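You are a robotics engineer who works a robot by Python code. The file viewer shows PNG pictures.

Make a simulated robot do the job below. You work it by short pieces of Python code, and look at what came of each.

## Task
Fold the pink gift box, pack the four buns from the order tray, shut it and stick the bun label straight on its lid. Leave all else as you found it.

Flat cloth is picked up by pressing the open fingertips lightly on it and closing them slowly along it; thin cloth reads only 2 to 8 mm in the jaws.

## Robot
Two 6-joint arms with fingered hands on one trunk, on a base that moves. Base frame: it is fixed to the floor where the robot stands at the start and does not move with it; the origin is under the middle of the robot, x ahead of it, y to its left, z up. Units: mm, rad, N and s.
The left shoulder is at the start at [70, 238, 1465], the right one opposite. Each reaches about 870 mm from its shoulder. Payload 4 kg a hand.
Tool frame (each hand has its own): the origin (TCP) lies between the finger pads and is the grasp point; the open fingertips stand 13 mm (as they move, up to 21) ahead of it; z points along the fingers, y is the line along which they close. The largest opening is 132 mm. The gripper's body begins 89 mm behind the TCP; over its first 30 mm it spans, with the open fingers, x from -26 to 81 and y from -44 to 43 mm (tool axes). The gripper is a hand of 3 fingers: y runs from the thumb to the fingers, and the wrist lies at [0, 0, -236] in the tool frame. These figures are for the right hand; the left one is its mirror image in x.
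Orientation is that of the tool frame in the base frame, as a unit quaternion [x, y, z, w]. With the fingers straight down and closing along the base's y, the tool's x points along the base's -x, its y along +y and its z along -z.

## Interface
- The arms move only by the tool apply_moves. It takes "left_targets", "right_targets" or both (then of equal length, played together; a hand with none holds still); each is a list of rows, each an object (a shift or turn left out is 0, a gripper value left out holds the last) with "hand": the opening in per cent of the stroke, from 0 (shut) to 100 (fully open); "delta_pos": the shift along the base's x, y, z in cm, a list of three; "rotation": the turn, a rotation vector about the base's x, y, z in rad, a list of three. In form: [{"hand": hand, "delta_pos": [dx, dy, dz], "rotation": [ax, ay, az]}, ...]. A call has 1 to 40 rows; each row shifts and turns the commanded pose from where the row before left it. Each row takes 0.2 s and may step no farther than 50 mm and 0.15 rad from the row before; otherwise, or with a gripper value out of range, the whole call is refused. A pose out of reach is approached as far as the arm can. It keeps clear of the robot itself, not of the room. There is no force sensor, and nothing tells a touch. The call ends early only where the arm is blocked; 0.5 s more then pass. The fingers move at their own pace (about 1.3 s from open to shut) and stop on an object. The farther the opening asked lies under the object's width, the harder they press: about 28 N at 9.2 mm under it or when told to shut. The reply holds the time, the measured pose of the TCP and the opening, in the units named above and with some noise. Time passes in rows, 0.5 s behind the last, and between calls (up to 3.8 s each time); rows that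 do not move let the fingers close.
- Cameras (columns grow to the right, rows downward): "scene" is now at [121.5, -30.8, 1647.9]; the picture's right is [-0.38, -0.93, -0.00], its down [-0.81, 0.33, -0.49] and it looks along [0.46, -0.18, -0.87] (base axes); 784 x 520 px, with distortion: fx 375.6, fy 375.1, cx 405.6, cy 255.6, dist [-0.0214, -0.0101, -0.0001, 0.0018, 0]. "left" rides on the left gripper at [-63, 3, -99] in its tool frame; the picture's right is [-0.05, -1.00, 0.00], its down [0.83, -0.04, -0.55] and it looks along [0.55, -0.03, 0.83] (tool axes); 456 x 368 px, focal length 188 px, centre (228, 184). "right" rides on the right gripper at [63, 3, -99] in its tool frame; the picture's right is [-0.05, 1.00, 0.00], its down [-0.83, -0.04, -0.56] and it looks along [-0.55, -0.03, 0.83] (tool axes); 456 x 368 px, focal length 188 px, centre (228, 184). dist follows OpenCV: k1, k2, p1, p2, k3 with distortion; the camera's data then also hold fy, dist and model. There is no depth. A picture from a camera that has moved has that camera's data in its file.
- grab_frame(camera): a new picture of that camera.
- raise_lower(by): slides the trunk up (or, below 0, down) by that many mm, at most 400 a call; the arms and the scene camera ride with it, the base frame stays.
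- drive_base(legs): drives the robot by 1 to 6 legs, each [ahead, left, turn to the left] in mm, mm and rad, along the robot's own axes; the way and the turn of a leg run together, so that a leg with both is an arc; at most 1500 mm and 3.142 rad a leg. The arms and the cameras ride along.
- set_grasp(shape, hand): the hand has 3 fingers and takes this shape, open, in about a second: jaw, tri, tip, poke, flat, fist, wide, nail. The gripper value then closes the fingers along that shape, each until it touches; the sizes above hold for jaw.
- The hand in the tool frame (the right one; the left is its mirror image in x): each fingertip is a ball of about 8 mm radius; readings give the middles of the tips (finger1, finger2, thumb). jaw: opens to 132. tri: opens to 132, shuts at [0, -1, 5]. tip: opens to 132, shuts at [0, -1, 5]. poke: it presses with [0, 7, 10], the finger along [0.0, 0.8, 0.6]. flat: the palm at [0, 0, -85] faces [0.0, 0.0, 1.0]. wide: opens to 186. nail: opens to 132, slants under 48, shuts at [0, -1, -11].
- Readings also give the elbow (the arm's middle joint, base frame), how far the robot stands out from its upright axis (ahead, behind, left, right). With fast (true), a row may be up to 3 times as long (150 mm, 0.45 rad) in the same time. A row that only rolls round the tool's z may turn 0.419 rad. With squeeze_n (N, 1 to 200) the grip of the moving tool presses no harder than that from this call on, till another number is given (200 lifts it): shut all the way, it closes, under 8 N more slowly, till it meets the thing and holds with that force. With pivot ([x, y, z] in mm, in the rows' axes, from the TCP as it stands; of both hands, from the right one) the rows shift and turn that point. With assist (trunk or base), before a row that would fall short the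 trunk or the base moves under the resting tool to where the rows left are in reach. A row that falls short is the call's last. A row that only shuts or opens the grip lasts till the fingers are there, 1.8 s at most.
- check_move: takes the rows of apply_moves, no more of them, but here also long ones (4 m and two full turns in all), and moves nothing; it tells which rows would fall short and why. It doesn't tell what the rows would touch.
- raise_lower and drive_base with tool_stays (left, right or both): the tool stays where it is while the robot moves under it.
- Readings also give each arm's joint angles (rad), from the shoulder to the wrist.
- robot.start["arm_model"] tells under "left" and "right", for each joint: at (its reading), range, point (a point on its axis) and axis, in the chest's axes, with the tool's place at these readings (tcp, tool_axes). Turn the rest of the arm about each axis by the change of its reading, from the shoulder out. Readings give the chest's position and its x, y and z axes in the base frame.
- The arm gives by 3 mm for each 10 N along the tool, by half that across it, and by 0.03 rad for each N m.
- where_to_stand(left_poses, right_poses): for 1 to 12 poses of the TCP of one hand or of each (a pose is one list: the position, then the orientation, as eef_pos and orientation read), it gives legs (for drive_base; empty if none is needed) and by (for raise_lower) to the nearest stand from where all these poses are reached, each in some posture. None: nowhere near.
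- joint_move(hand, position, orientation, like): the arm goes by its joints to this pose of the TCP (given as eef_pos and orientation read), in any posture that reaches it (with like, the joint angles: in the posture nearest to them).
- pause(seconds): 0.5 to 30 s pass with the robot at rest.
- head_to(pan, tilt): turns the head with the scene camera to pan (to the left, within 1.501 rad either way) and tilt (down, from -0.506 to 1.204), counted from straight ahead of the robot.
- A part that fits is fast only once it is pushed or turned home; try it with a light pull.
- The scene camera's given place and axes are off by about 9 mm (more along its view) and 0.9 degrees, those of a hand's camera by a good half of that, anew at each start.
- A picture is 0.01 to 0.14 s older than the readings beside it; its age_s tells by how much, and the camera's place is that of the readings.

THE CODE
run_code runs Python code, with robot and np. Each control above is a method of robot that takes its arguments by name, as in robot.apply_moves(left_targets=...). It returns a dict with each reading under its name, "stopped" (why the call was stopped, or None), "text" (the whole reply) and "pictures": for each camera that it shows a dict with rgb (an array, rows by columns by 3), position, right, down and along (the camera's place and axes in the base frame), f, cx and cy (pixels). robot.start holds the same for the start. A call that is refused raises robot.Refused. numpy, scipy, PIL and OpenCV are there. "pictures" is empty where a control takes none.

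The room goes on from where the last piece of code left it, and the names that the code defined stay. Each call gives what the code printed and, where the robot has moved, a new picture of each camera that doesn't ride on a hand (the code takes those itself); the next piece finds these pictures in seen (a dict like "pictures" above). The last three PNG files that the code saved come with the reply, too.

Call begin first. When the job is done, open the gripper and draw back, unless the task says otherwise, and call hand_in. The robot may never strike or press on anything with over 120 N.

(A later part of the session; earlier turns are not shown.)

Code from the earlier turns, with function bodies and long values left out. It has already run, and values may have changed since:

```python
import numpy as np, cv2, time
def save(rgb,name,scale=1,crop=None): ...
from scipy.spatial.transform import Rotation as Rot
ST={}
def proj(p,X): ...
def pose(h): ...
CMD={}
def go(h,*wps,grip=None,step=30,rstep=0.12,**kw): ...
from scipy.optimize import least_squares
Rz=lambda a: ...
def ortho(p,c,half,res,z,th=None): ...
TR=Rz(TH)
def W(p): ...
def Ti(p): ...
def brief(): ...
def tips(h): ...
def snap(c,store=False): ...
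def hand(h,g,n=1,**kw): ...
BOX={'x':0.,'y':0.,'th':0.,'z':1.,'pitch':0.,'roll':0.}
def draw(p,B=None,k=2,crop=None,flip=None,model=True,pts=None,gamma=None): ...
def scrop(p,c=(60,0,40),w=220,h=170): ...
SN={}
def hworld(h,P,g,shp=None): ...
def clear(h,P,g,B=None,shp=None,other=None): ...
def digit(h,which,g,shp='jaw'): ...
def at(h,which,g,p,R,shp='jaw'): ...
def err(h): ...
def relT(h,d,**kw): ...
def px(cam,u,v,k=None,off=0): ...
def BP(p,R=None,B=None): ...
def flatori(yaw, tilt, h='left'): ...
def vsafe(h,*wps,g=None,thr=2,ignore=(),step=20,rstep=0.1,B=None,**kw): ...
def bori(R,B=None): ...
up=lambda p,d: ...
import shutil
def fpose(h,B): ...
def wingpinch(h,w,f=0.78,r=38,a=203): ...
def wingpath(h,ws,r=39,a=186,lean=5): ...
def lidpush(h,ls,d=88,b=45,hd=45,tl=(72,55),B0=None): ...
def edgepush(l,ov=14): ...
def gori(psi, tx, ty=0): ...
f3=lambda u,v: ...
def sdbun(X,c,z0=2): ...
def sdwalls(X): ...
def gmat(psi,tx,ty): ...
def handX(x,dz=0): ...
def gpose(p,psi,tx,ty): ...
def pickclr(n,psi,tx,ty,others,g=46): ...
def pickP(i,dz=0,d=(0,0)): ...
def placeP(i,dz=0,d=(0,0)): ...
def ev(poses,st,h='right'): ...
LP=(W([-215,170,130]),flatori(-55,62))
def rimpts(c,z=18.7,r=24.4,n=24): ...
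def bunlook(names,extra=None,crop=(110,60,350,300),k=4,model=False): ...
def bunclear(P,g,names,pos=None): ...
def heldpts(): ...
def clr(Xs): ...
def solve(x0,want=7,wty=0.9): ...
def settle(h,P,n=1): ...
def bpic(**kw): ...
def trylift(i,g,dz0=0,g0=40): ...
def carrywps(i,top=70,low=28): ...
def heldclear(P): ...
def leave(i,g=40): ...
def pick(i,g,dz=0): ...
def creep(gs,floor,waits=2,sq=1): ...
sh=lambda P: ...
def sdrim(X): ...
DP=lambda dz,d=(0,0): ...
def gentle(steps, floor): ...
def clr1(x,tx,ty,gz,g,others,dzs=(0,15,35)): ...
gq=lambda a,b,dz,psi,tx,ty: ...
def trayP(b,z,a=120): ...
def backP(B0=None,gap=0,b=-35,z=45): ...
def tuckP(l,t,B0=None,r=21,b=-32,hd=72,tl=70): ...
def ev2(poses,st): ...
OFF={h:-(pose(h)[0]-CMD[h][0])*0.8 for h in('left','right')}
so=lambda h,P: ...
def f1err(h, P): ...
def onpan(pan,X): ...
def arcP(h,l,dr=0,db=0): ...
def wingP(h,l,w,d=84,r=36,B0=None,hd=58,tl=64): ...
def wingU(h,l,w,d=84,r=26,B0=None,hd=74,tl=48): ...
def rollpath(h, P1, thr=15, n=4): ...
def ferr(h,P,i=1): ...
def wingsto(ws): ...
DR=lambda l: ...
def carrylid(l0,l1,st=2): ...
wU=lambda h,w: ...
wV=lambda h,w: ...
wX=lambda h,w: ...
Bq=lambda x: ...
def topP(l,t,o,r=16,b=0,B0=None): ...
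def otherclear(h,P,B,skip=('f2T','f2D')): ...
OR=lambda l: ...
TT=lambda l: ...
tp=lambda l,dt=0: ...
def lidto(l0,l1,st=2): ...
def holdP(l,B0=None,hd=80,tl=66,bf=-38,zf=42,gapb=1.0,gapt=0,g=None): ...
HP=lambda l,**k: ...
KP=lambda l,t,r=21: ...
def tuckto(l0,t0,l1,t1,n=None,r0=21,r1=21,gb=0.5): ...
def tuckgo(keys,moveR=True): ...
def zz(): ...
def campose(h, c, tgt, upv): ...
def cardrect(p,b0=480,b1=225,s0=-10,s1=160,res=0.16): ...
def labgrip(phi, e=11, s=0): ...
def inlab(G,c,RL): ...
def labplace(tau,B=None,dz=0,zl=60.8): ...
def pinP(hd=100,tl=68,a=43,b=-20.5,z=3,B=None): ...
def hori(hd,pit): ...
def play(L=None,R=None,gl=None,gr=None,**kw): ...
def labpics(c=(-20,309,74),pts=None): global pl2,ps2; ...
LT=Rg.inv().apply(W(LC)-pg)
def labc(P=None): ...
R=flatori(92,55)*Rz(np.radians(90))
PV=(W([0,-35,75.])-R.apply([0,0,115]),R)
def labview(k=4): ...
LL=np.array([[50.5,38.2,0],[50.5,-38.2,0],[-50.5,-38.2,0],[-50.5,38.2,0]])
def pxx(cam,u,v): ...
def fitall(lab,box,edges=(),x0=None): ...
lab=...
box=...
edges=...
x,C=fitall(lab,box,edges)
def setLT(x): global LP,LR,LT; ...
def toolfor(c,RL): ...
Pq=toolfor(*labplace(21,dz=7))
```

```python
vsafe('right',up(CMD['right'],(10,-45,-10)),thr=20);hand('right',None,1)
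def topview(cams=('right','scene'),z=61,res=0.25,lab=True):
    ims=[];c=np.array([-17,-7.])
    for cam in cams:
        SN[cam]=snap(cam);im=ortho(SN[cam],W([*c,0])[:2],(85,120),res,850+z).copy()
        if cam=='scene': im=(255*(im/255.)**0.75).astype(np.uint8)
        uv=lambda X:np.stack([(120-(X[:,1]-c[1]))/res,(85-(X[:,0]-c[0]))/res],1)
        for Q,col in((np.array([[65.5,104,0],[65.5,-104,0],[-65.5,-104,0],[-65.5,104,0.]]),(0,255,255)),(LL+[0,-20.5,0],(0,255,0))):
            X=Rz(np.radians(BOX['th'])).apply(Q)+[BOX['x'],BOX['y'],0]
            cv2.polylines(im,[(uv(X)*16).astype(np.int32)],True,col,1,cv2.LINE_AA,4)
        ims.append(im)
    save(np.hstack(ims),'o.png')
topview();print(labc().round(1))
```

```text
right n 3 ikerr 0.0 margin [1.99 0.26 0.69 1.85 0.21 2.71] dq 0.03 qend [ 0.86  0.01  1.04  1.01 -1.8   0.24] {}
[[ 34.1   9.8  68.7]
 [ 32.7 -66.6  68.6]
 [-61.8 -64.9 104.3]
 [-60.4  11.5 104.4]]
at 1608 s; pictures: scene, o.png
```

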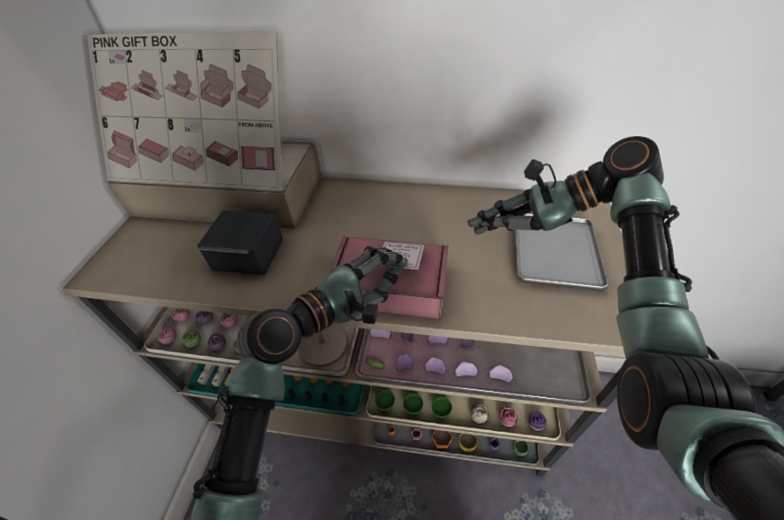

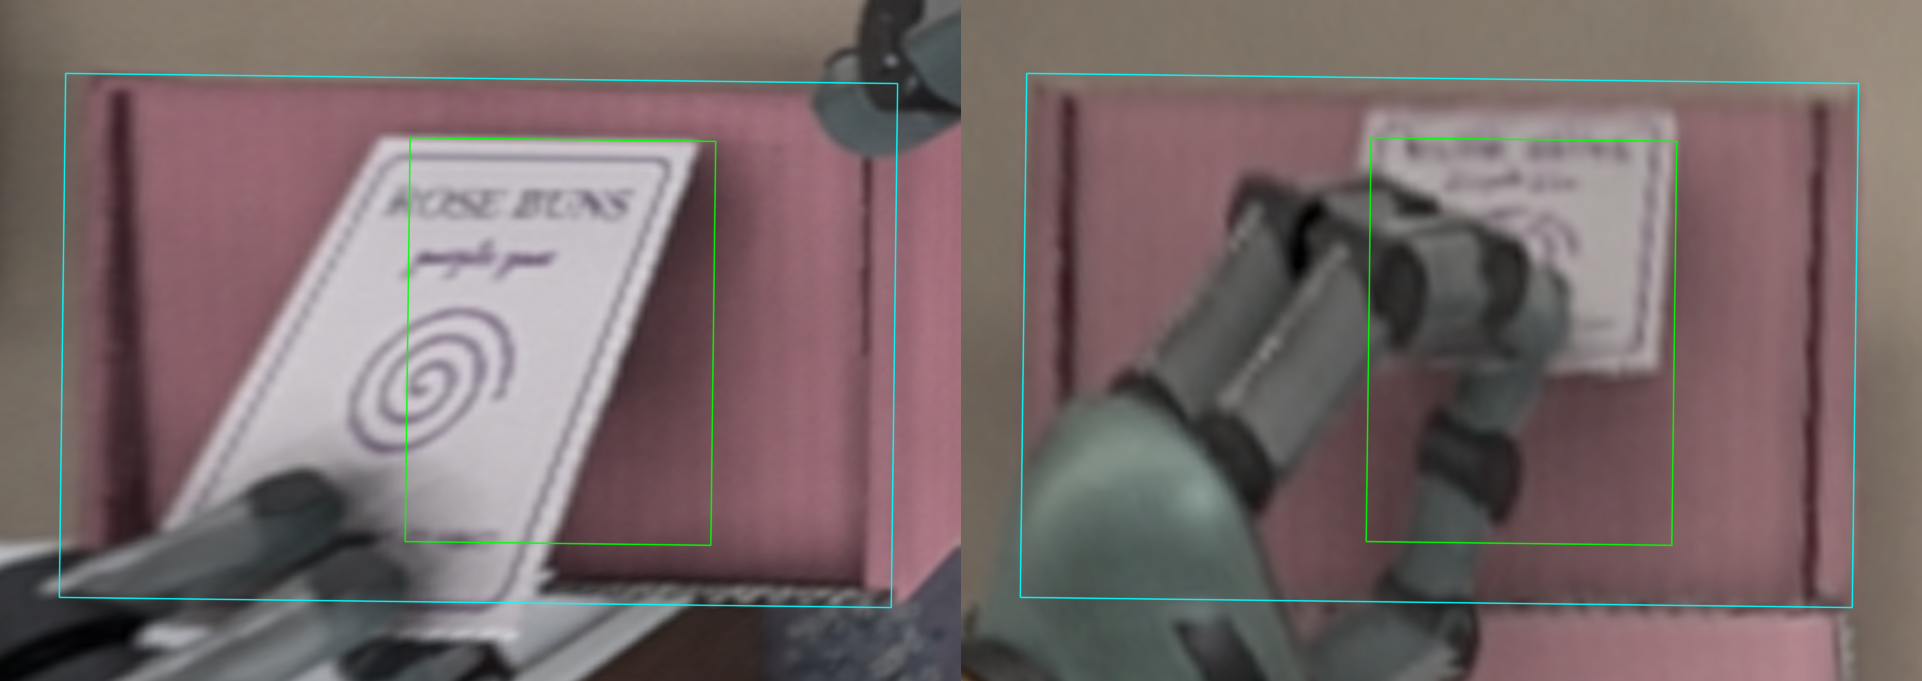

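```python
topview(z=58)
```

```text
at 1608 s; pictures: o.png
```

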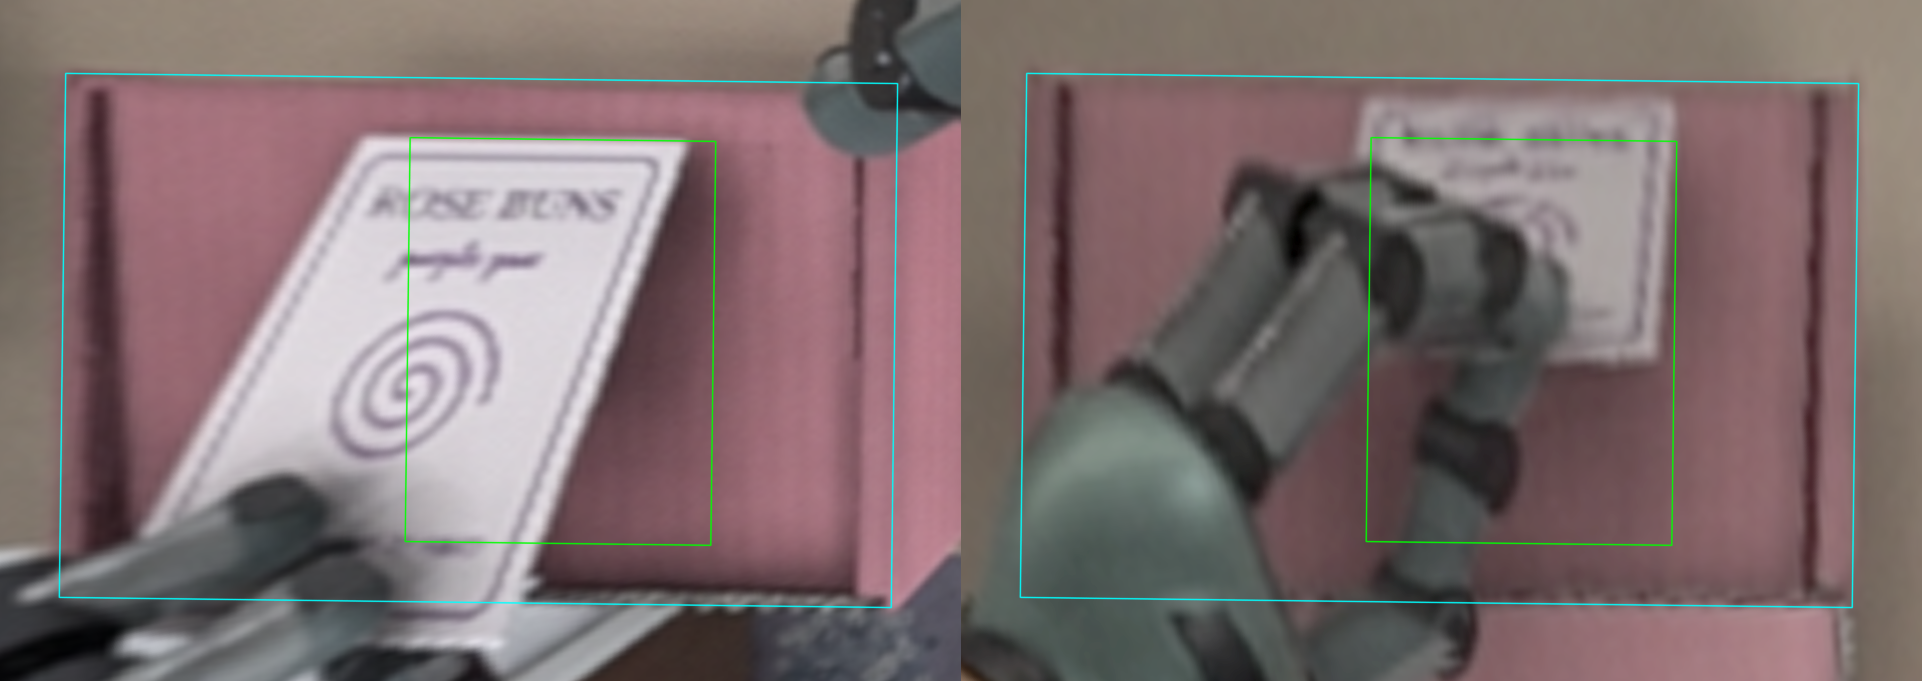

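```python
BOX.update(x=-17.8,y=-6.5,th=-0.7,z=-1.3,lid=90.5)
TAU=23
Pq=toolfor(*labplace(TAU,dz=0,zl=58))
print({k:(round(v[0],1),v[1]) for k,v in clear('left',Pq,3).items() if v[0]<12})
st=(-614,-119,379,0)
def pin(hd,tl,ro,a=44.6,b=-36,z=69.2): return at('right','f1',0,BP([a,b,z+1.3]),bori(flatori(hd,tl))*Rz(np.radians(ro)),'flat')
print(Ti(pin(85,55,0)[0]+pin(85,55,0)[1].apply(digit('right','f1',0,'flat'))))
for hd in (80,90):
  for tl in (50,56,62):
    for ro in (-20,20):
        P=pin(hd,tl,ro);X,r,N=hworld('right',P,0,'flat')
        low={n:round(float((X[:,2]-r)[[i for i,m in enumerate(N) if m.startswith(n) and X[i,1]>-122]].min()),1) for n in('f1','f2','th')}
        print(hd,tl,ro,ev([P,up(P,(0,0,-4)),up(P,(-80,20,0))],st),ev([P],st),low,round(clear('right',P,0,other=hworld('left',Pq,3))['other'][0]))
```

```text
{'F': (5.8, 'thM'), 'lid': (6.5, 'thM'), 'tuck': (6.5, 'thM')}
[ 26.36 -43.04  70.5 ]
80 50 -20 (-0.11, 1, 0) (0.09, 1, 0) {'f1': 62.5, 'f2': 68.8, 'th': 72.3} 58
80 50 20 (-0.15, 1, 0) (0.06, 1, 0) {'f1': 62.5, 'f2': 56.2, 'th': 66.0} 60
80 56 -20 (-0.09, 1, 0) (0.11, 1, 0) {'f1': 62.5, 'f2': 69.3, 'th': 71.2} 59
80 56 20 (-0.12, 1, 0) (0.09, 1, 0) {'f1': 62.5, 'f2': 55.7, 'th': 64.4} 60
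80 62 -20 (-0.06, 1, 0) (0.13, 1, 0) {'f1': 62.5, 'f2': 69.7, 'th': 68.4} 59
80 62 20 (-0.09, 1, 0) (0.11, 1, 0) {'f1': 62.5, 'f2': 55.3, 'th': 61.1} 60
90 50 -20 (-0.03, 1, 0) (0.16, 1, 0) {'f1': 62.5, 'f2': 68.8, 'th': 72.3} 60
90 50 20 (-0.05, 1, 0) (0.14, 1, 0) {'f1': 62.5, 'f2': 56.2, 'th': 66.0} 60
90 56 -20 (0.0, 1, 0) (0.19, 1, 0) {'f1': 62.5, 'f2': 69.3, 'th': 71.2} 60
90 56 20 (-0.03, 1, 0) (0.16, 1, 0) {'f1': 62.5, 'f2': 55.7, 'th': 64.4} 61
90 62 -20 (0.03, 1, 0) (0.15, 2, 0) {'f1': 62.5, 'f2': 69.7, 'th': 68.4} 60
90 62 20 (0.0, 1, 0) (0.18, 1, 0) {'f1': 62.5, 'f2': 55.3, 'th': 61.1} 61
at 1608 s; pictures: none, as the robot has not moved
```

```python
OFF['left']=CMD['left'][0]-pose('left')[0]
Pq2=toolfor(*labplace(TAU,dz=2.5,zl=58))
go('left',so('left',Pq2),step=3,rstep=0.02)
print(settle('left',Pq2,2));print(labc().round(1))
print(np.degrees((pose('left')[1]*Pq2[1].inv()).as_rotvec()).round(2))
topview(z=58)
```

```text
[ 0.9  0.4 -0.5]
[[ 34.   10.7  60.2]
 [ 32.8 -65.7  60.2]
 [-60.2 -64.3  99.4]
 [-59.1  12.1  99.4]]
[ 0.02 -0.13 -0.18]
at 1610 s; pictures: scene, o.png
```

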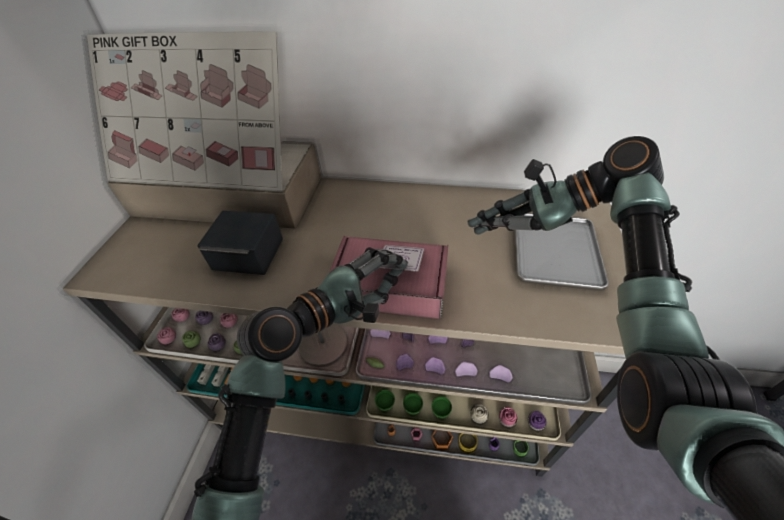

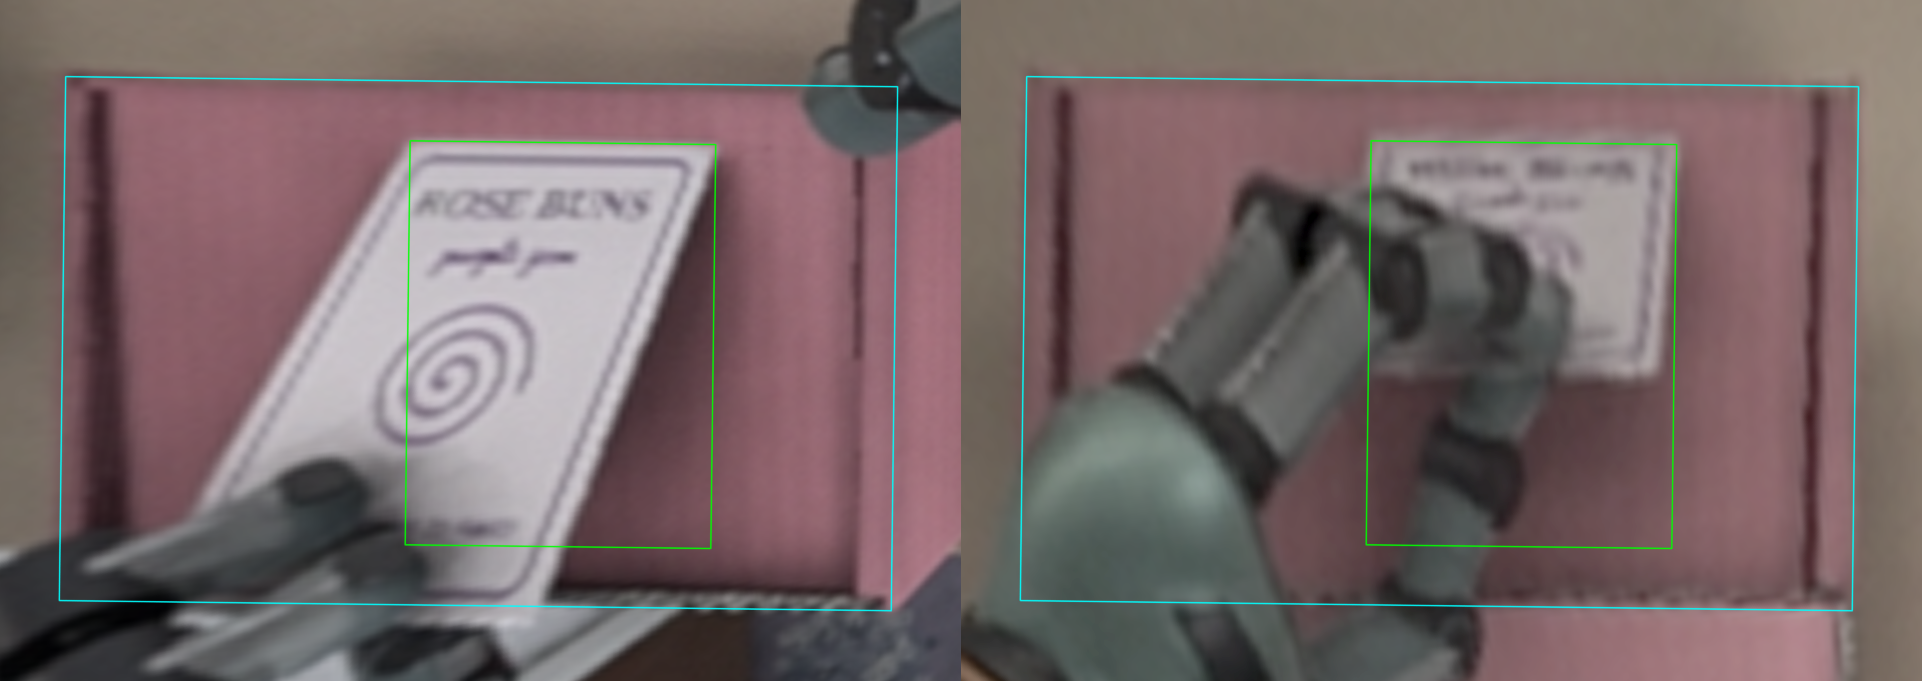

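```python
go('left',up(CMD['left'],(0,0,-3.5)),step=1);hand('left',None,1)
print(labc().round(1))
topview(z=58);shutil.copy('o.png','o1.png')
RPIN=bori(flatori(92,58))*Rz(np.radians(-20))
def f1at(p,R=RPIN): return (W(p)-R.apply(np.array(ST['right_fingertips'][0])),R)
pinpt=np.array([26.6,-43,69.2])
vsafe('right',f1at(pinpt+[8,-70,45]),f1at(pinpt+[3,0,12]),thr=6,step=15,rstep=0.1)
print(settle('right',f1at(pinpt+[3,0,12]),2),tips('right').round(1))
labview(k=3)
```

```text
[[ 32.   11.3  57.3]
 [ 30.9 -65.1  57.3]
 [-62.2 -63.7  96.5]
 [-61.   12.7  96.5]]
right n 26 ikerr 0.2 margin [1.88 0.21 0.04 1.86 0.22 1.06] dq 0.11 qend [ 1.09 -0.16  0.39  0.95 -1.43 -1.94] {}
[ 0.3 -0.6 -0.3] [[ 29.9 -43.6  81.1]
 [ 51.6 -37.6  89.4]
 [ 40.4 -53.9  96.8]]
at 1619 s; pictures: scene, o1.png, h.png, s.png
```

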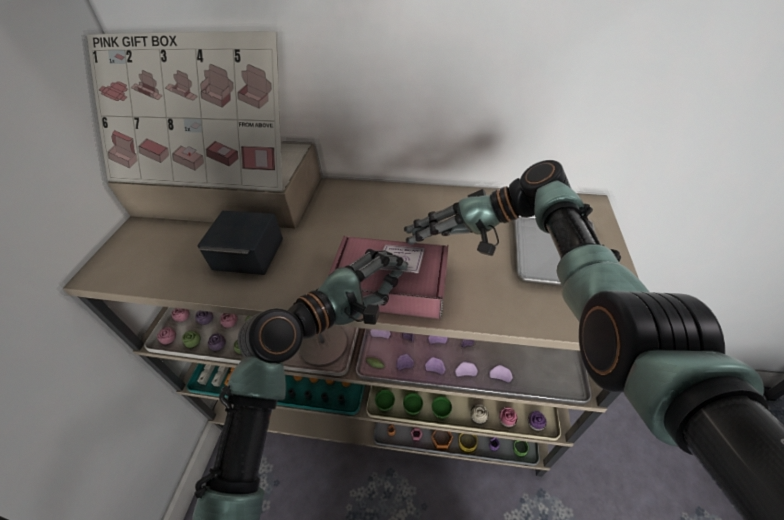

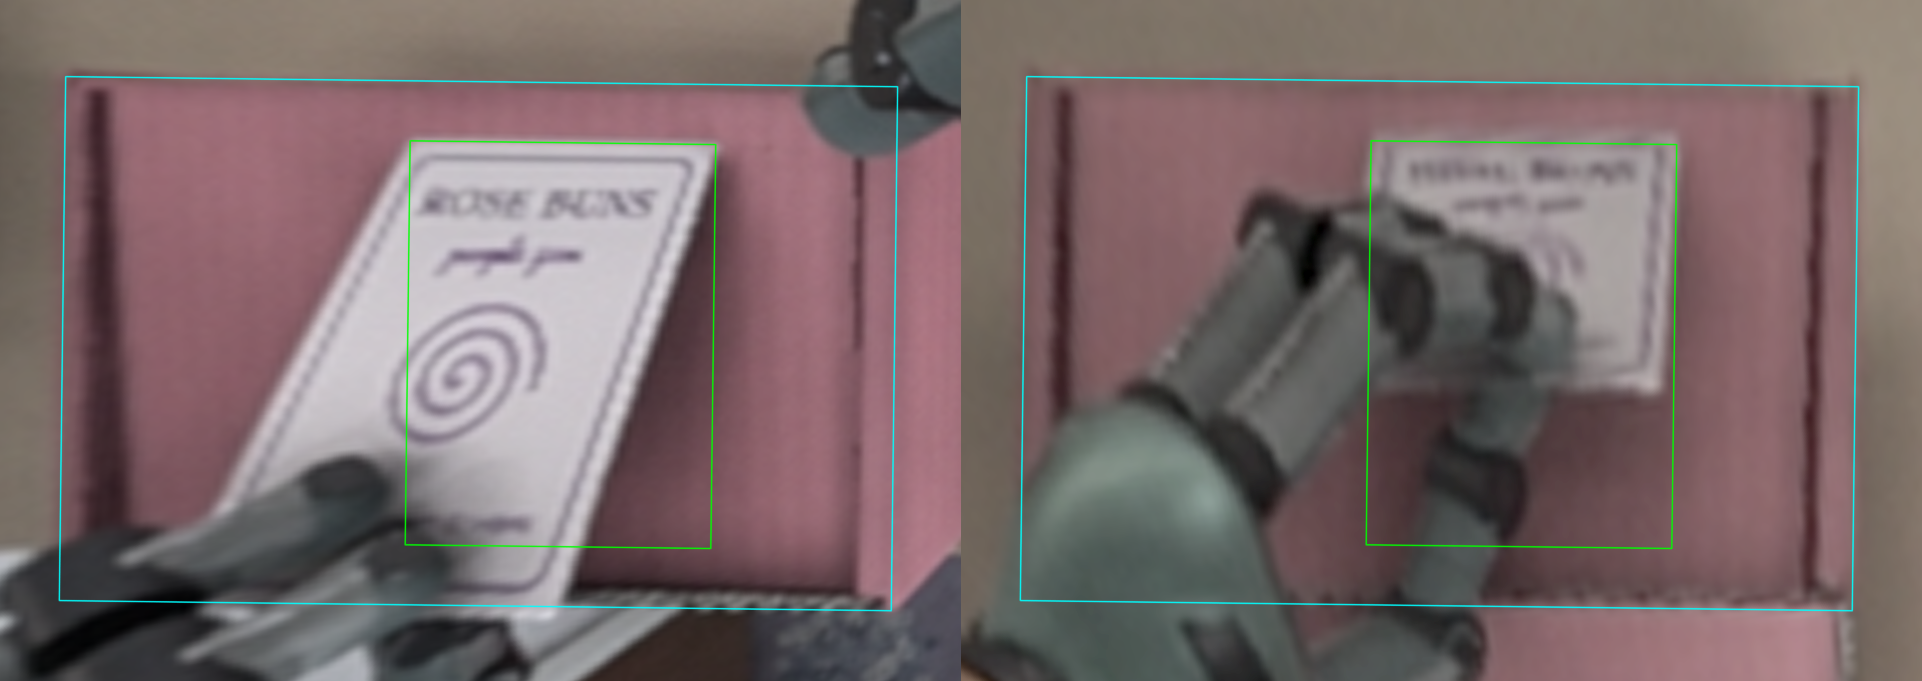

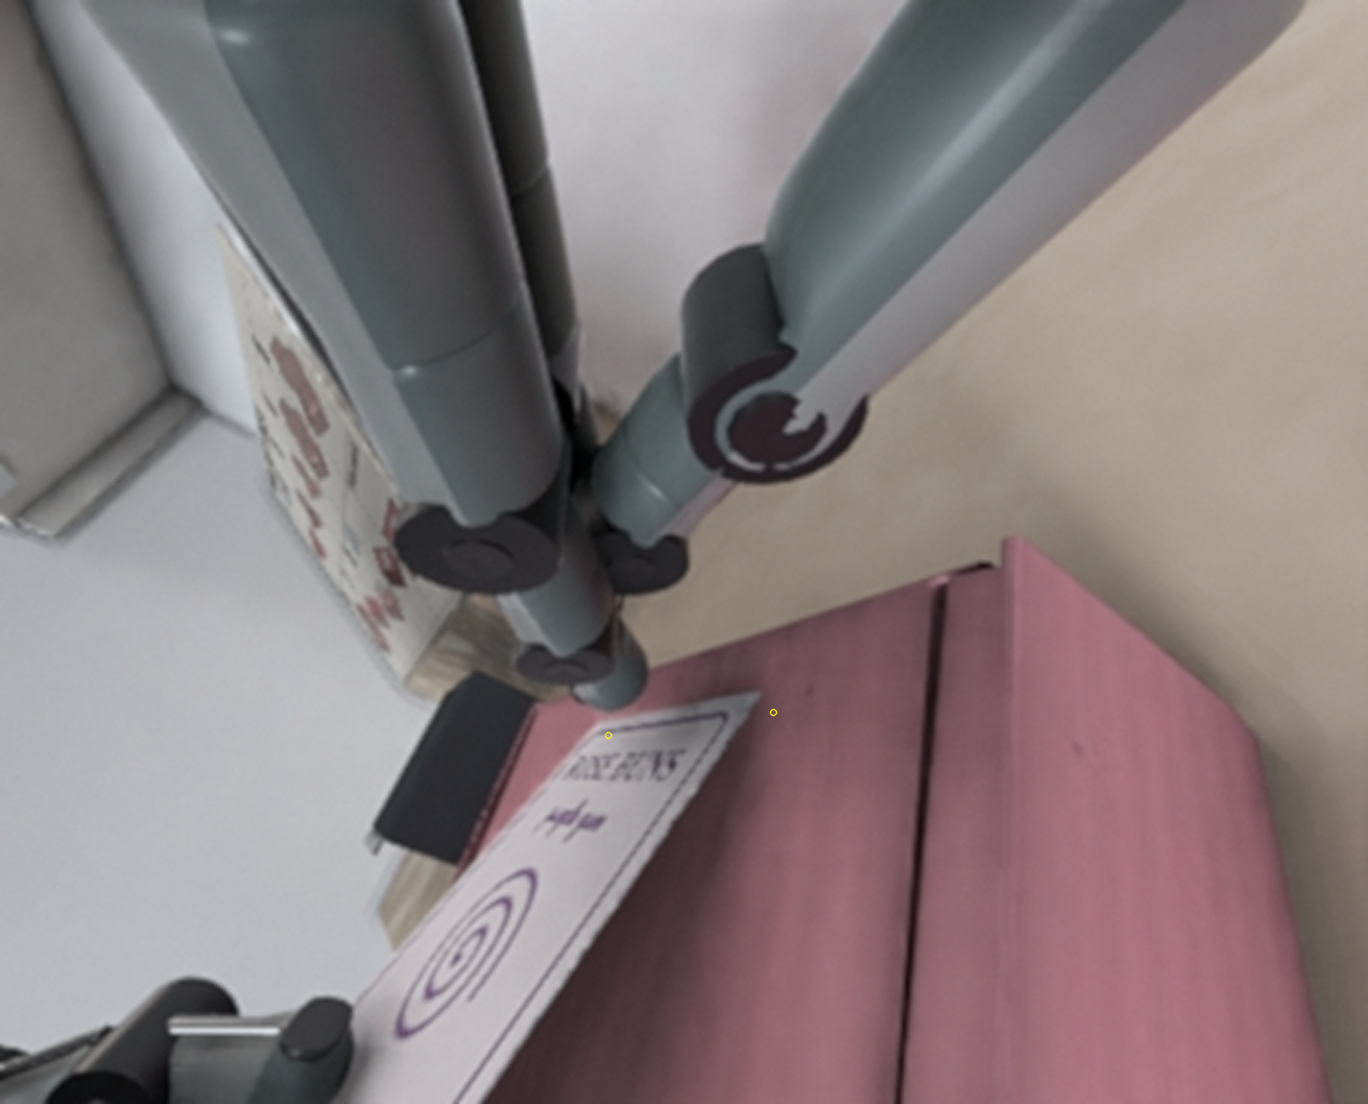

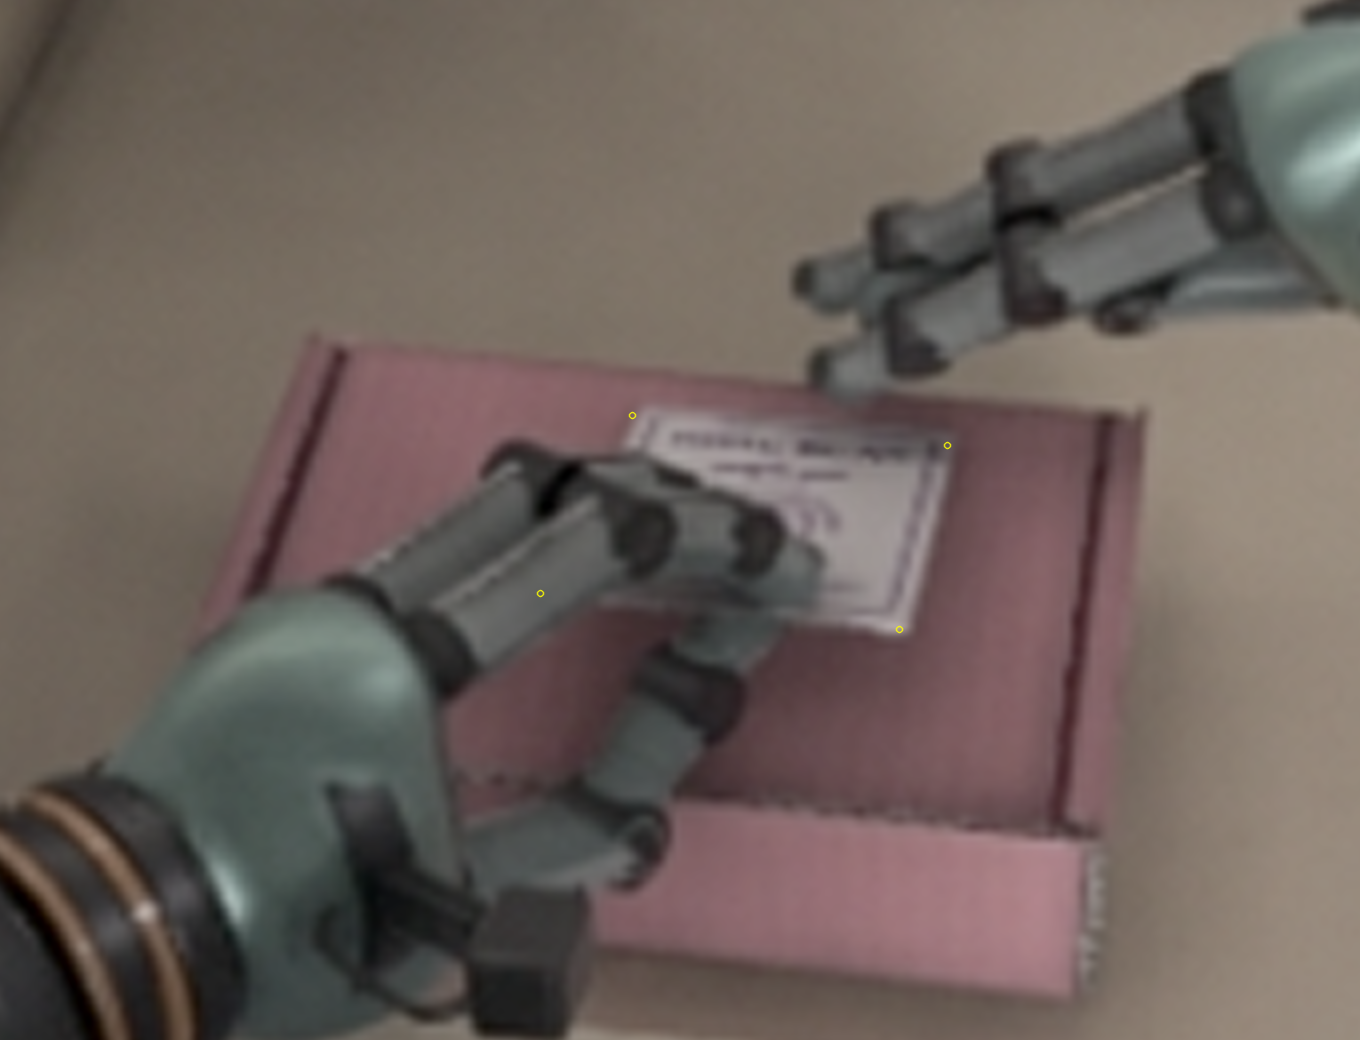

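```python
go('right',up(CMD['right'],(-3.5,0.5,-7)),step=3);hand('right',None,1)
print(tips('right').round(1),ST['right_fingertips'])
for i in range(7):
    relT('right',(0,0,-1));print(tips('right')[0].round(1),ST['right_fingertips'][0],err('right').round(1),ST['left_fingertips'][2])
    if i>=3 and tips('right')[0][2]<68.3: break
labview(k=3)
save(draw(SN['left'],k=3,model=False),'z.png')
```

```text
[[ 26.6 -42.1  76. ]
 [ 48.3 -36.1  84.3]
 [ 37.  -52.4  91.7]] [[11.9, 22.1, 15.7], [-12.0, 24.1, 16.0], [-0.3, 26.0, -1.5]]
[ 27.  -43.1  73.9] [11.9, 22.1, 15.7] [-0.4  1.5  1.3] [-0.4, -6.9, 3.8]
[ 27.  -43.3  72.1] [11.9, 22.1, 15.7] [-0.4  1.3  0.5] [-0.4, -6.9, 3.8]
[ 27.  -43.5  72.2] [11.9, 22.1, 15.7] [-0.3  1.1  1.6] [-0.4, -6.9, 3.8]
[ 27.5 -43.3  71.2] [11.9, 22.1, 15.7] [0.1 1.4 1.6] [-0.4, -6.9, 3.8]
[ 27.8 -43.9  70.8] [11.9, 22.1, 15.7] [0.4 0.7 2.1] [-0.4, -6.9, 3.8]
[ 26.5 -43.1  70.2] [11.9, 22.1, 15.7] [-0.9  1.5  2.5] [-0.4, -6.9, 3.8]
[ 26.5 -43.3  70. ] [11.9, 22.1, 15.7] [-0.9  1.4  3.3] [-0.4, -6.9, 3.8]
at 1623 s; pictures: scene, h.png, s.png, z.png
```

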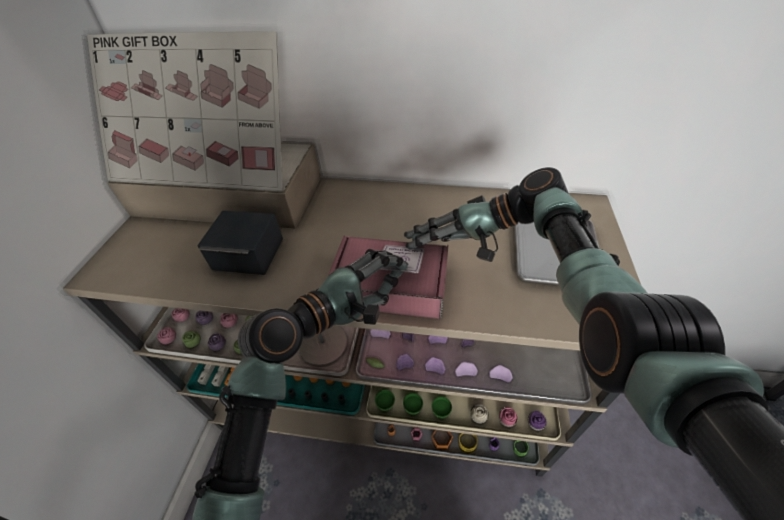

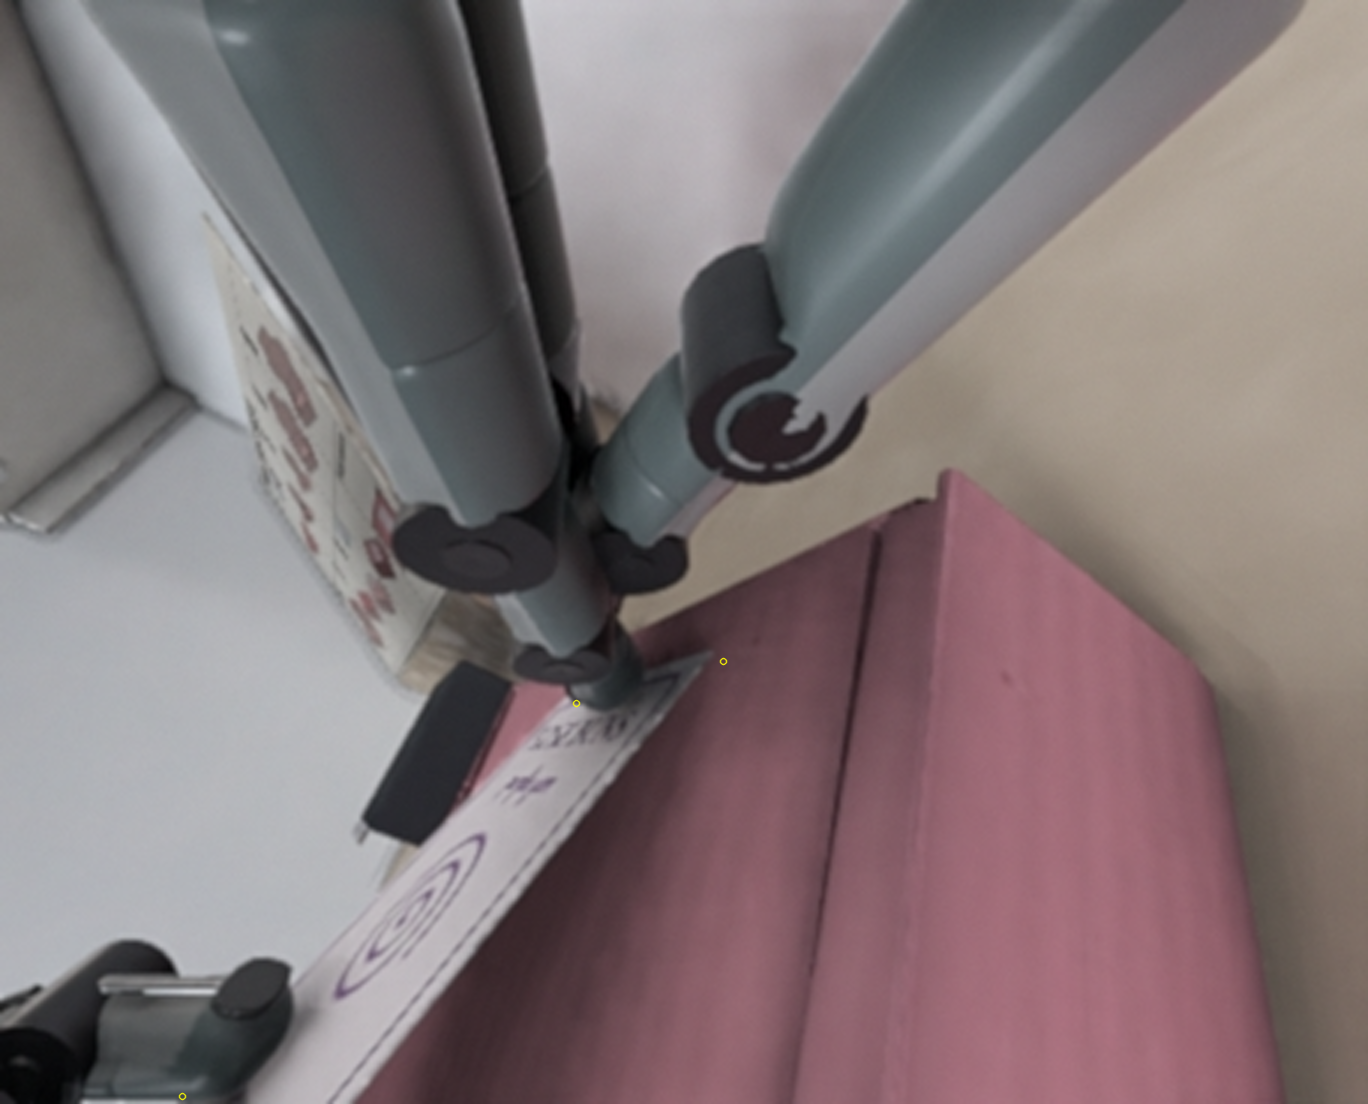

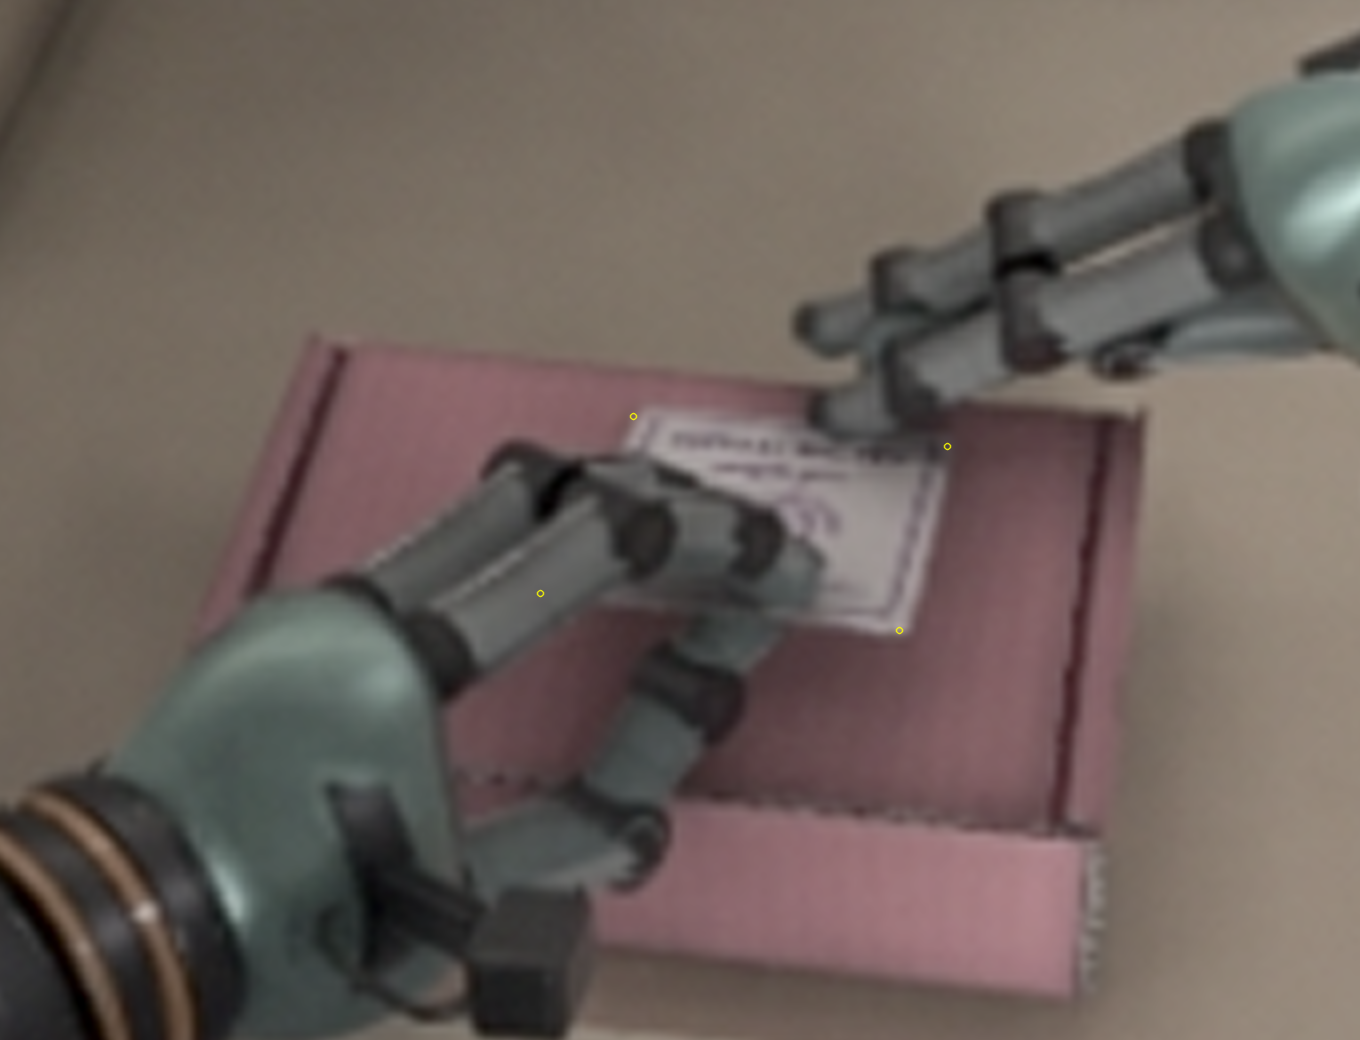

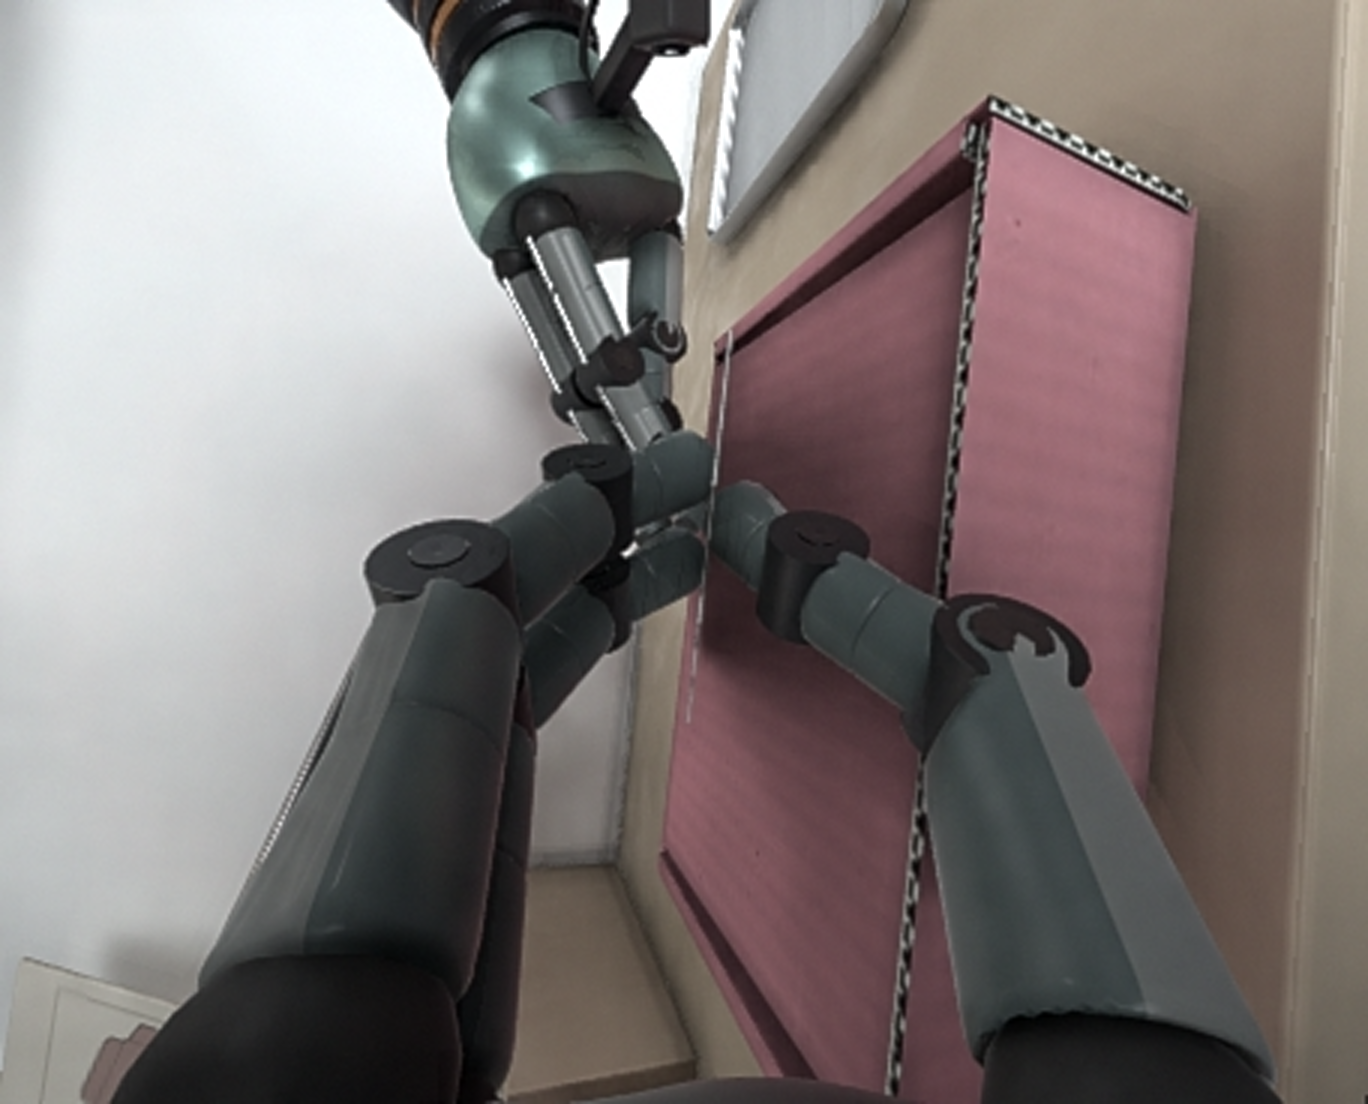

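```python
go('left',up(CMD['left'],(1.5,0,4.5)),step=1.5)
hand('left',6,1);hand('left',None,2)
print(ST['left_fingertips'],tips('left').round(1),err('left').round(1),'right',tips('right')[0].round(1),err('right').round(1))
def lv2():
    for c in('left','right','scene'): SN[c]=snap(c)
    save(np.hstack([draw(SN['left'],k=2,model=False),draw(SN['right'],k=2,model=False)]),'h.png')
    topview(cams=('scene',),z=58,res=0.2)
lv2()
```

```text
[[-12.1, 12.4, 6.3], [12.2, 12.2, 6.1], [1.2, -12.7, 4.7]] [[-50.2 -41.6 111.2]
 [-37.3 -21.9 105.2]
 [-52.2 -31.7  84.6]] [-0.3  0.5 -1.8] right [ 28.5 -45.7  67. ] [-1.7  3.3  6. ]
at 1628 s; pictures: scene, h.png, o.png
```

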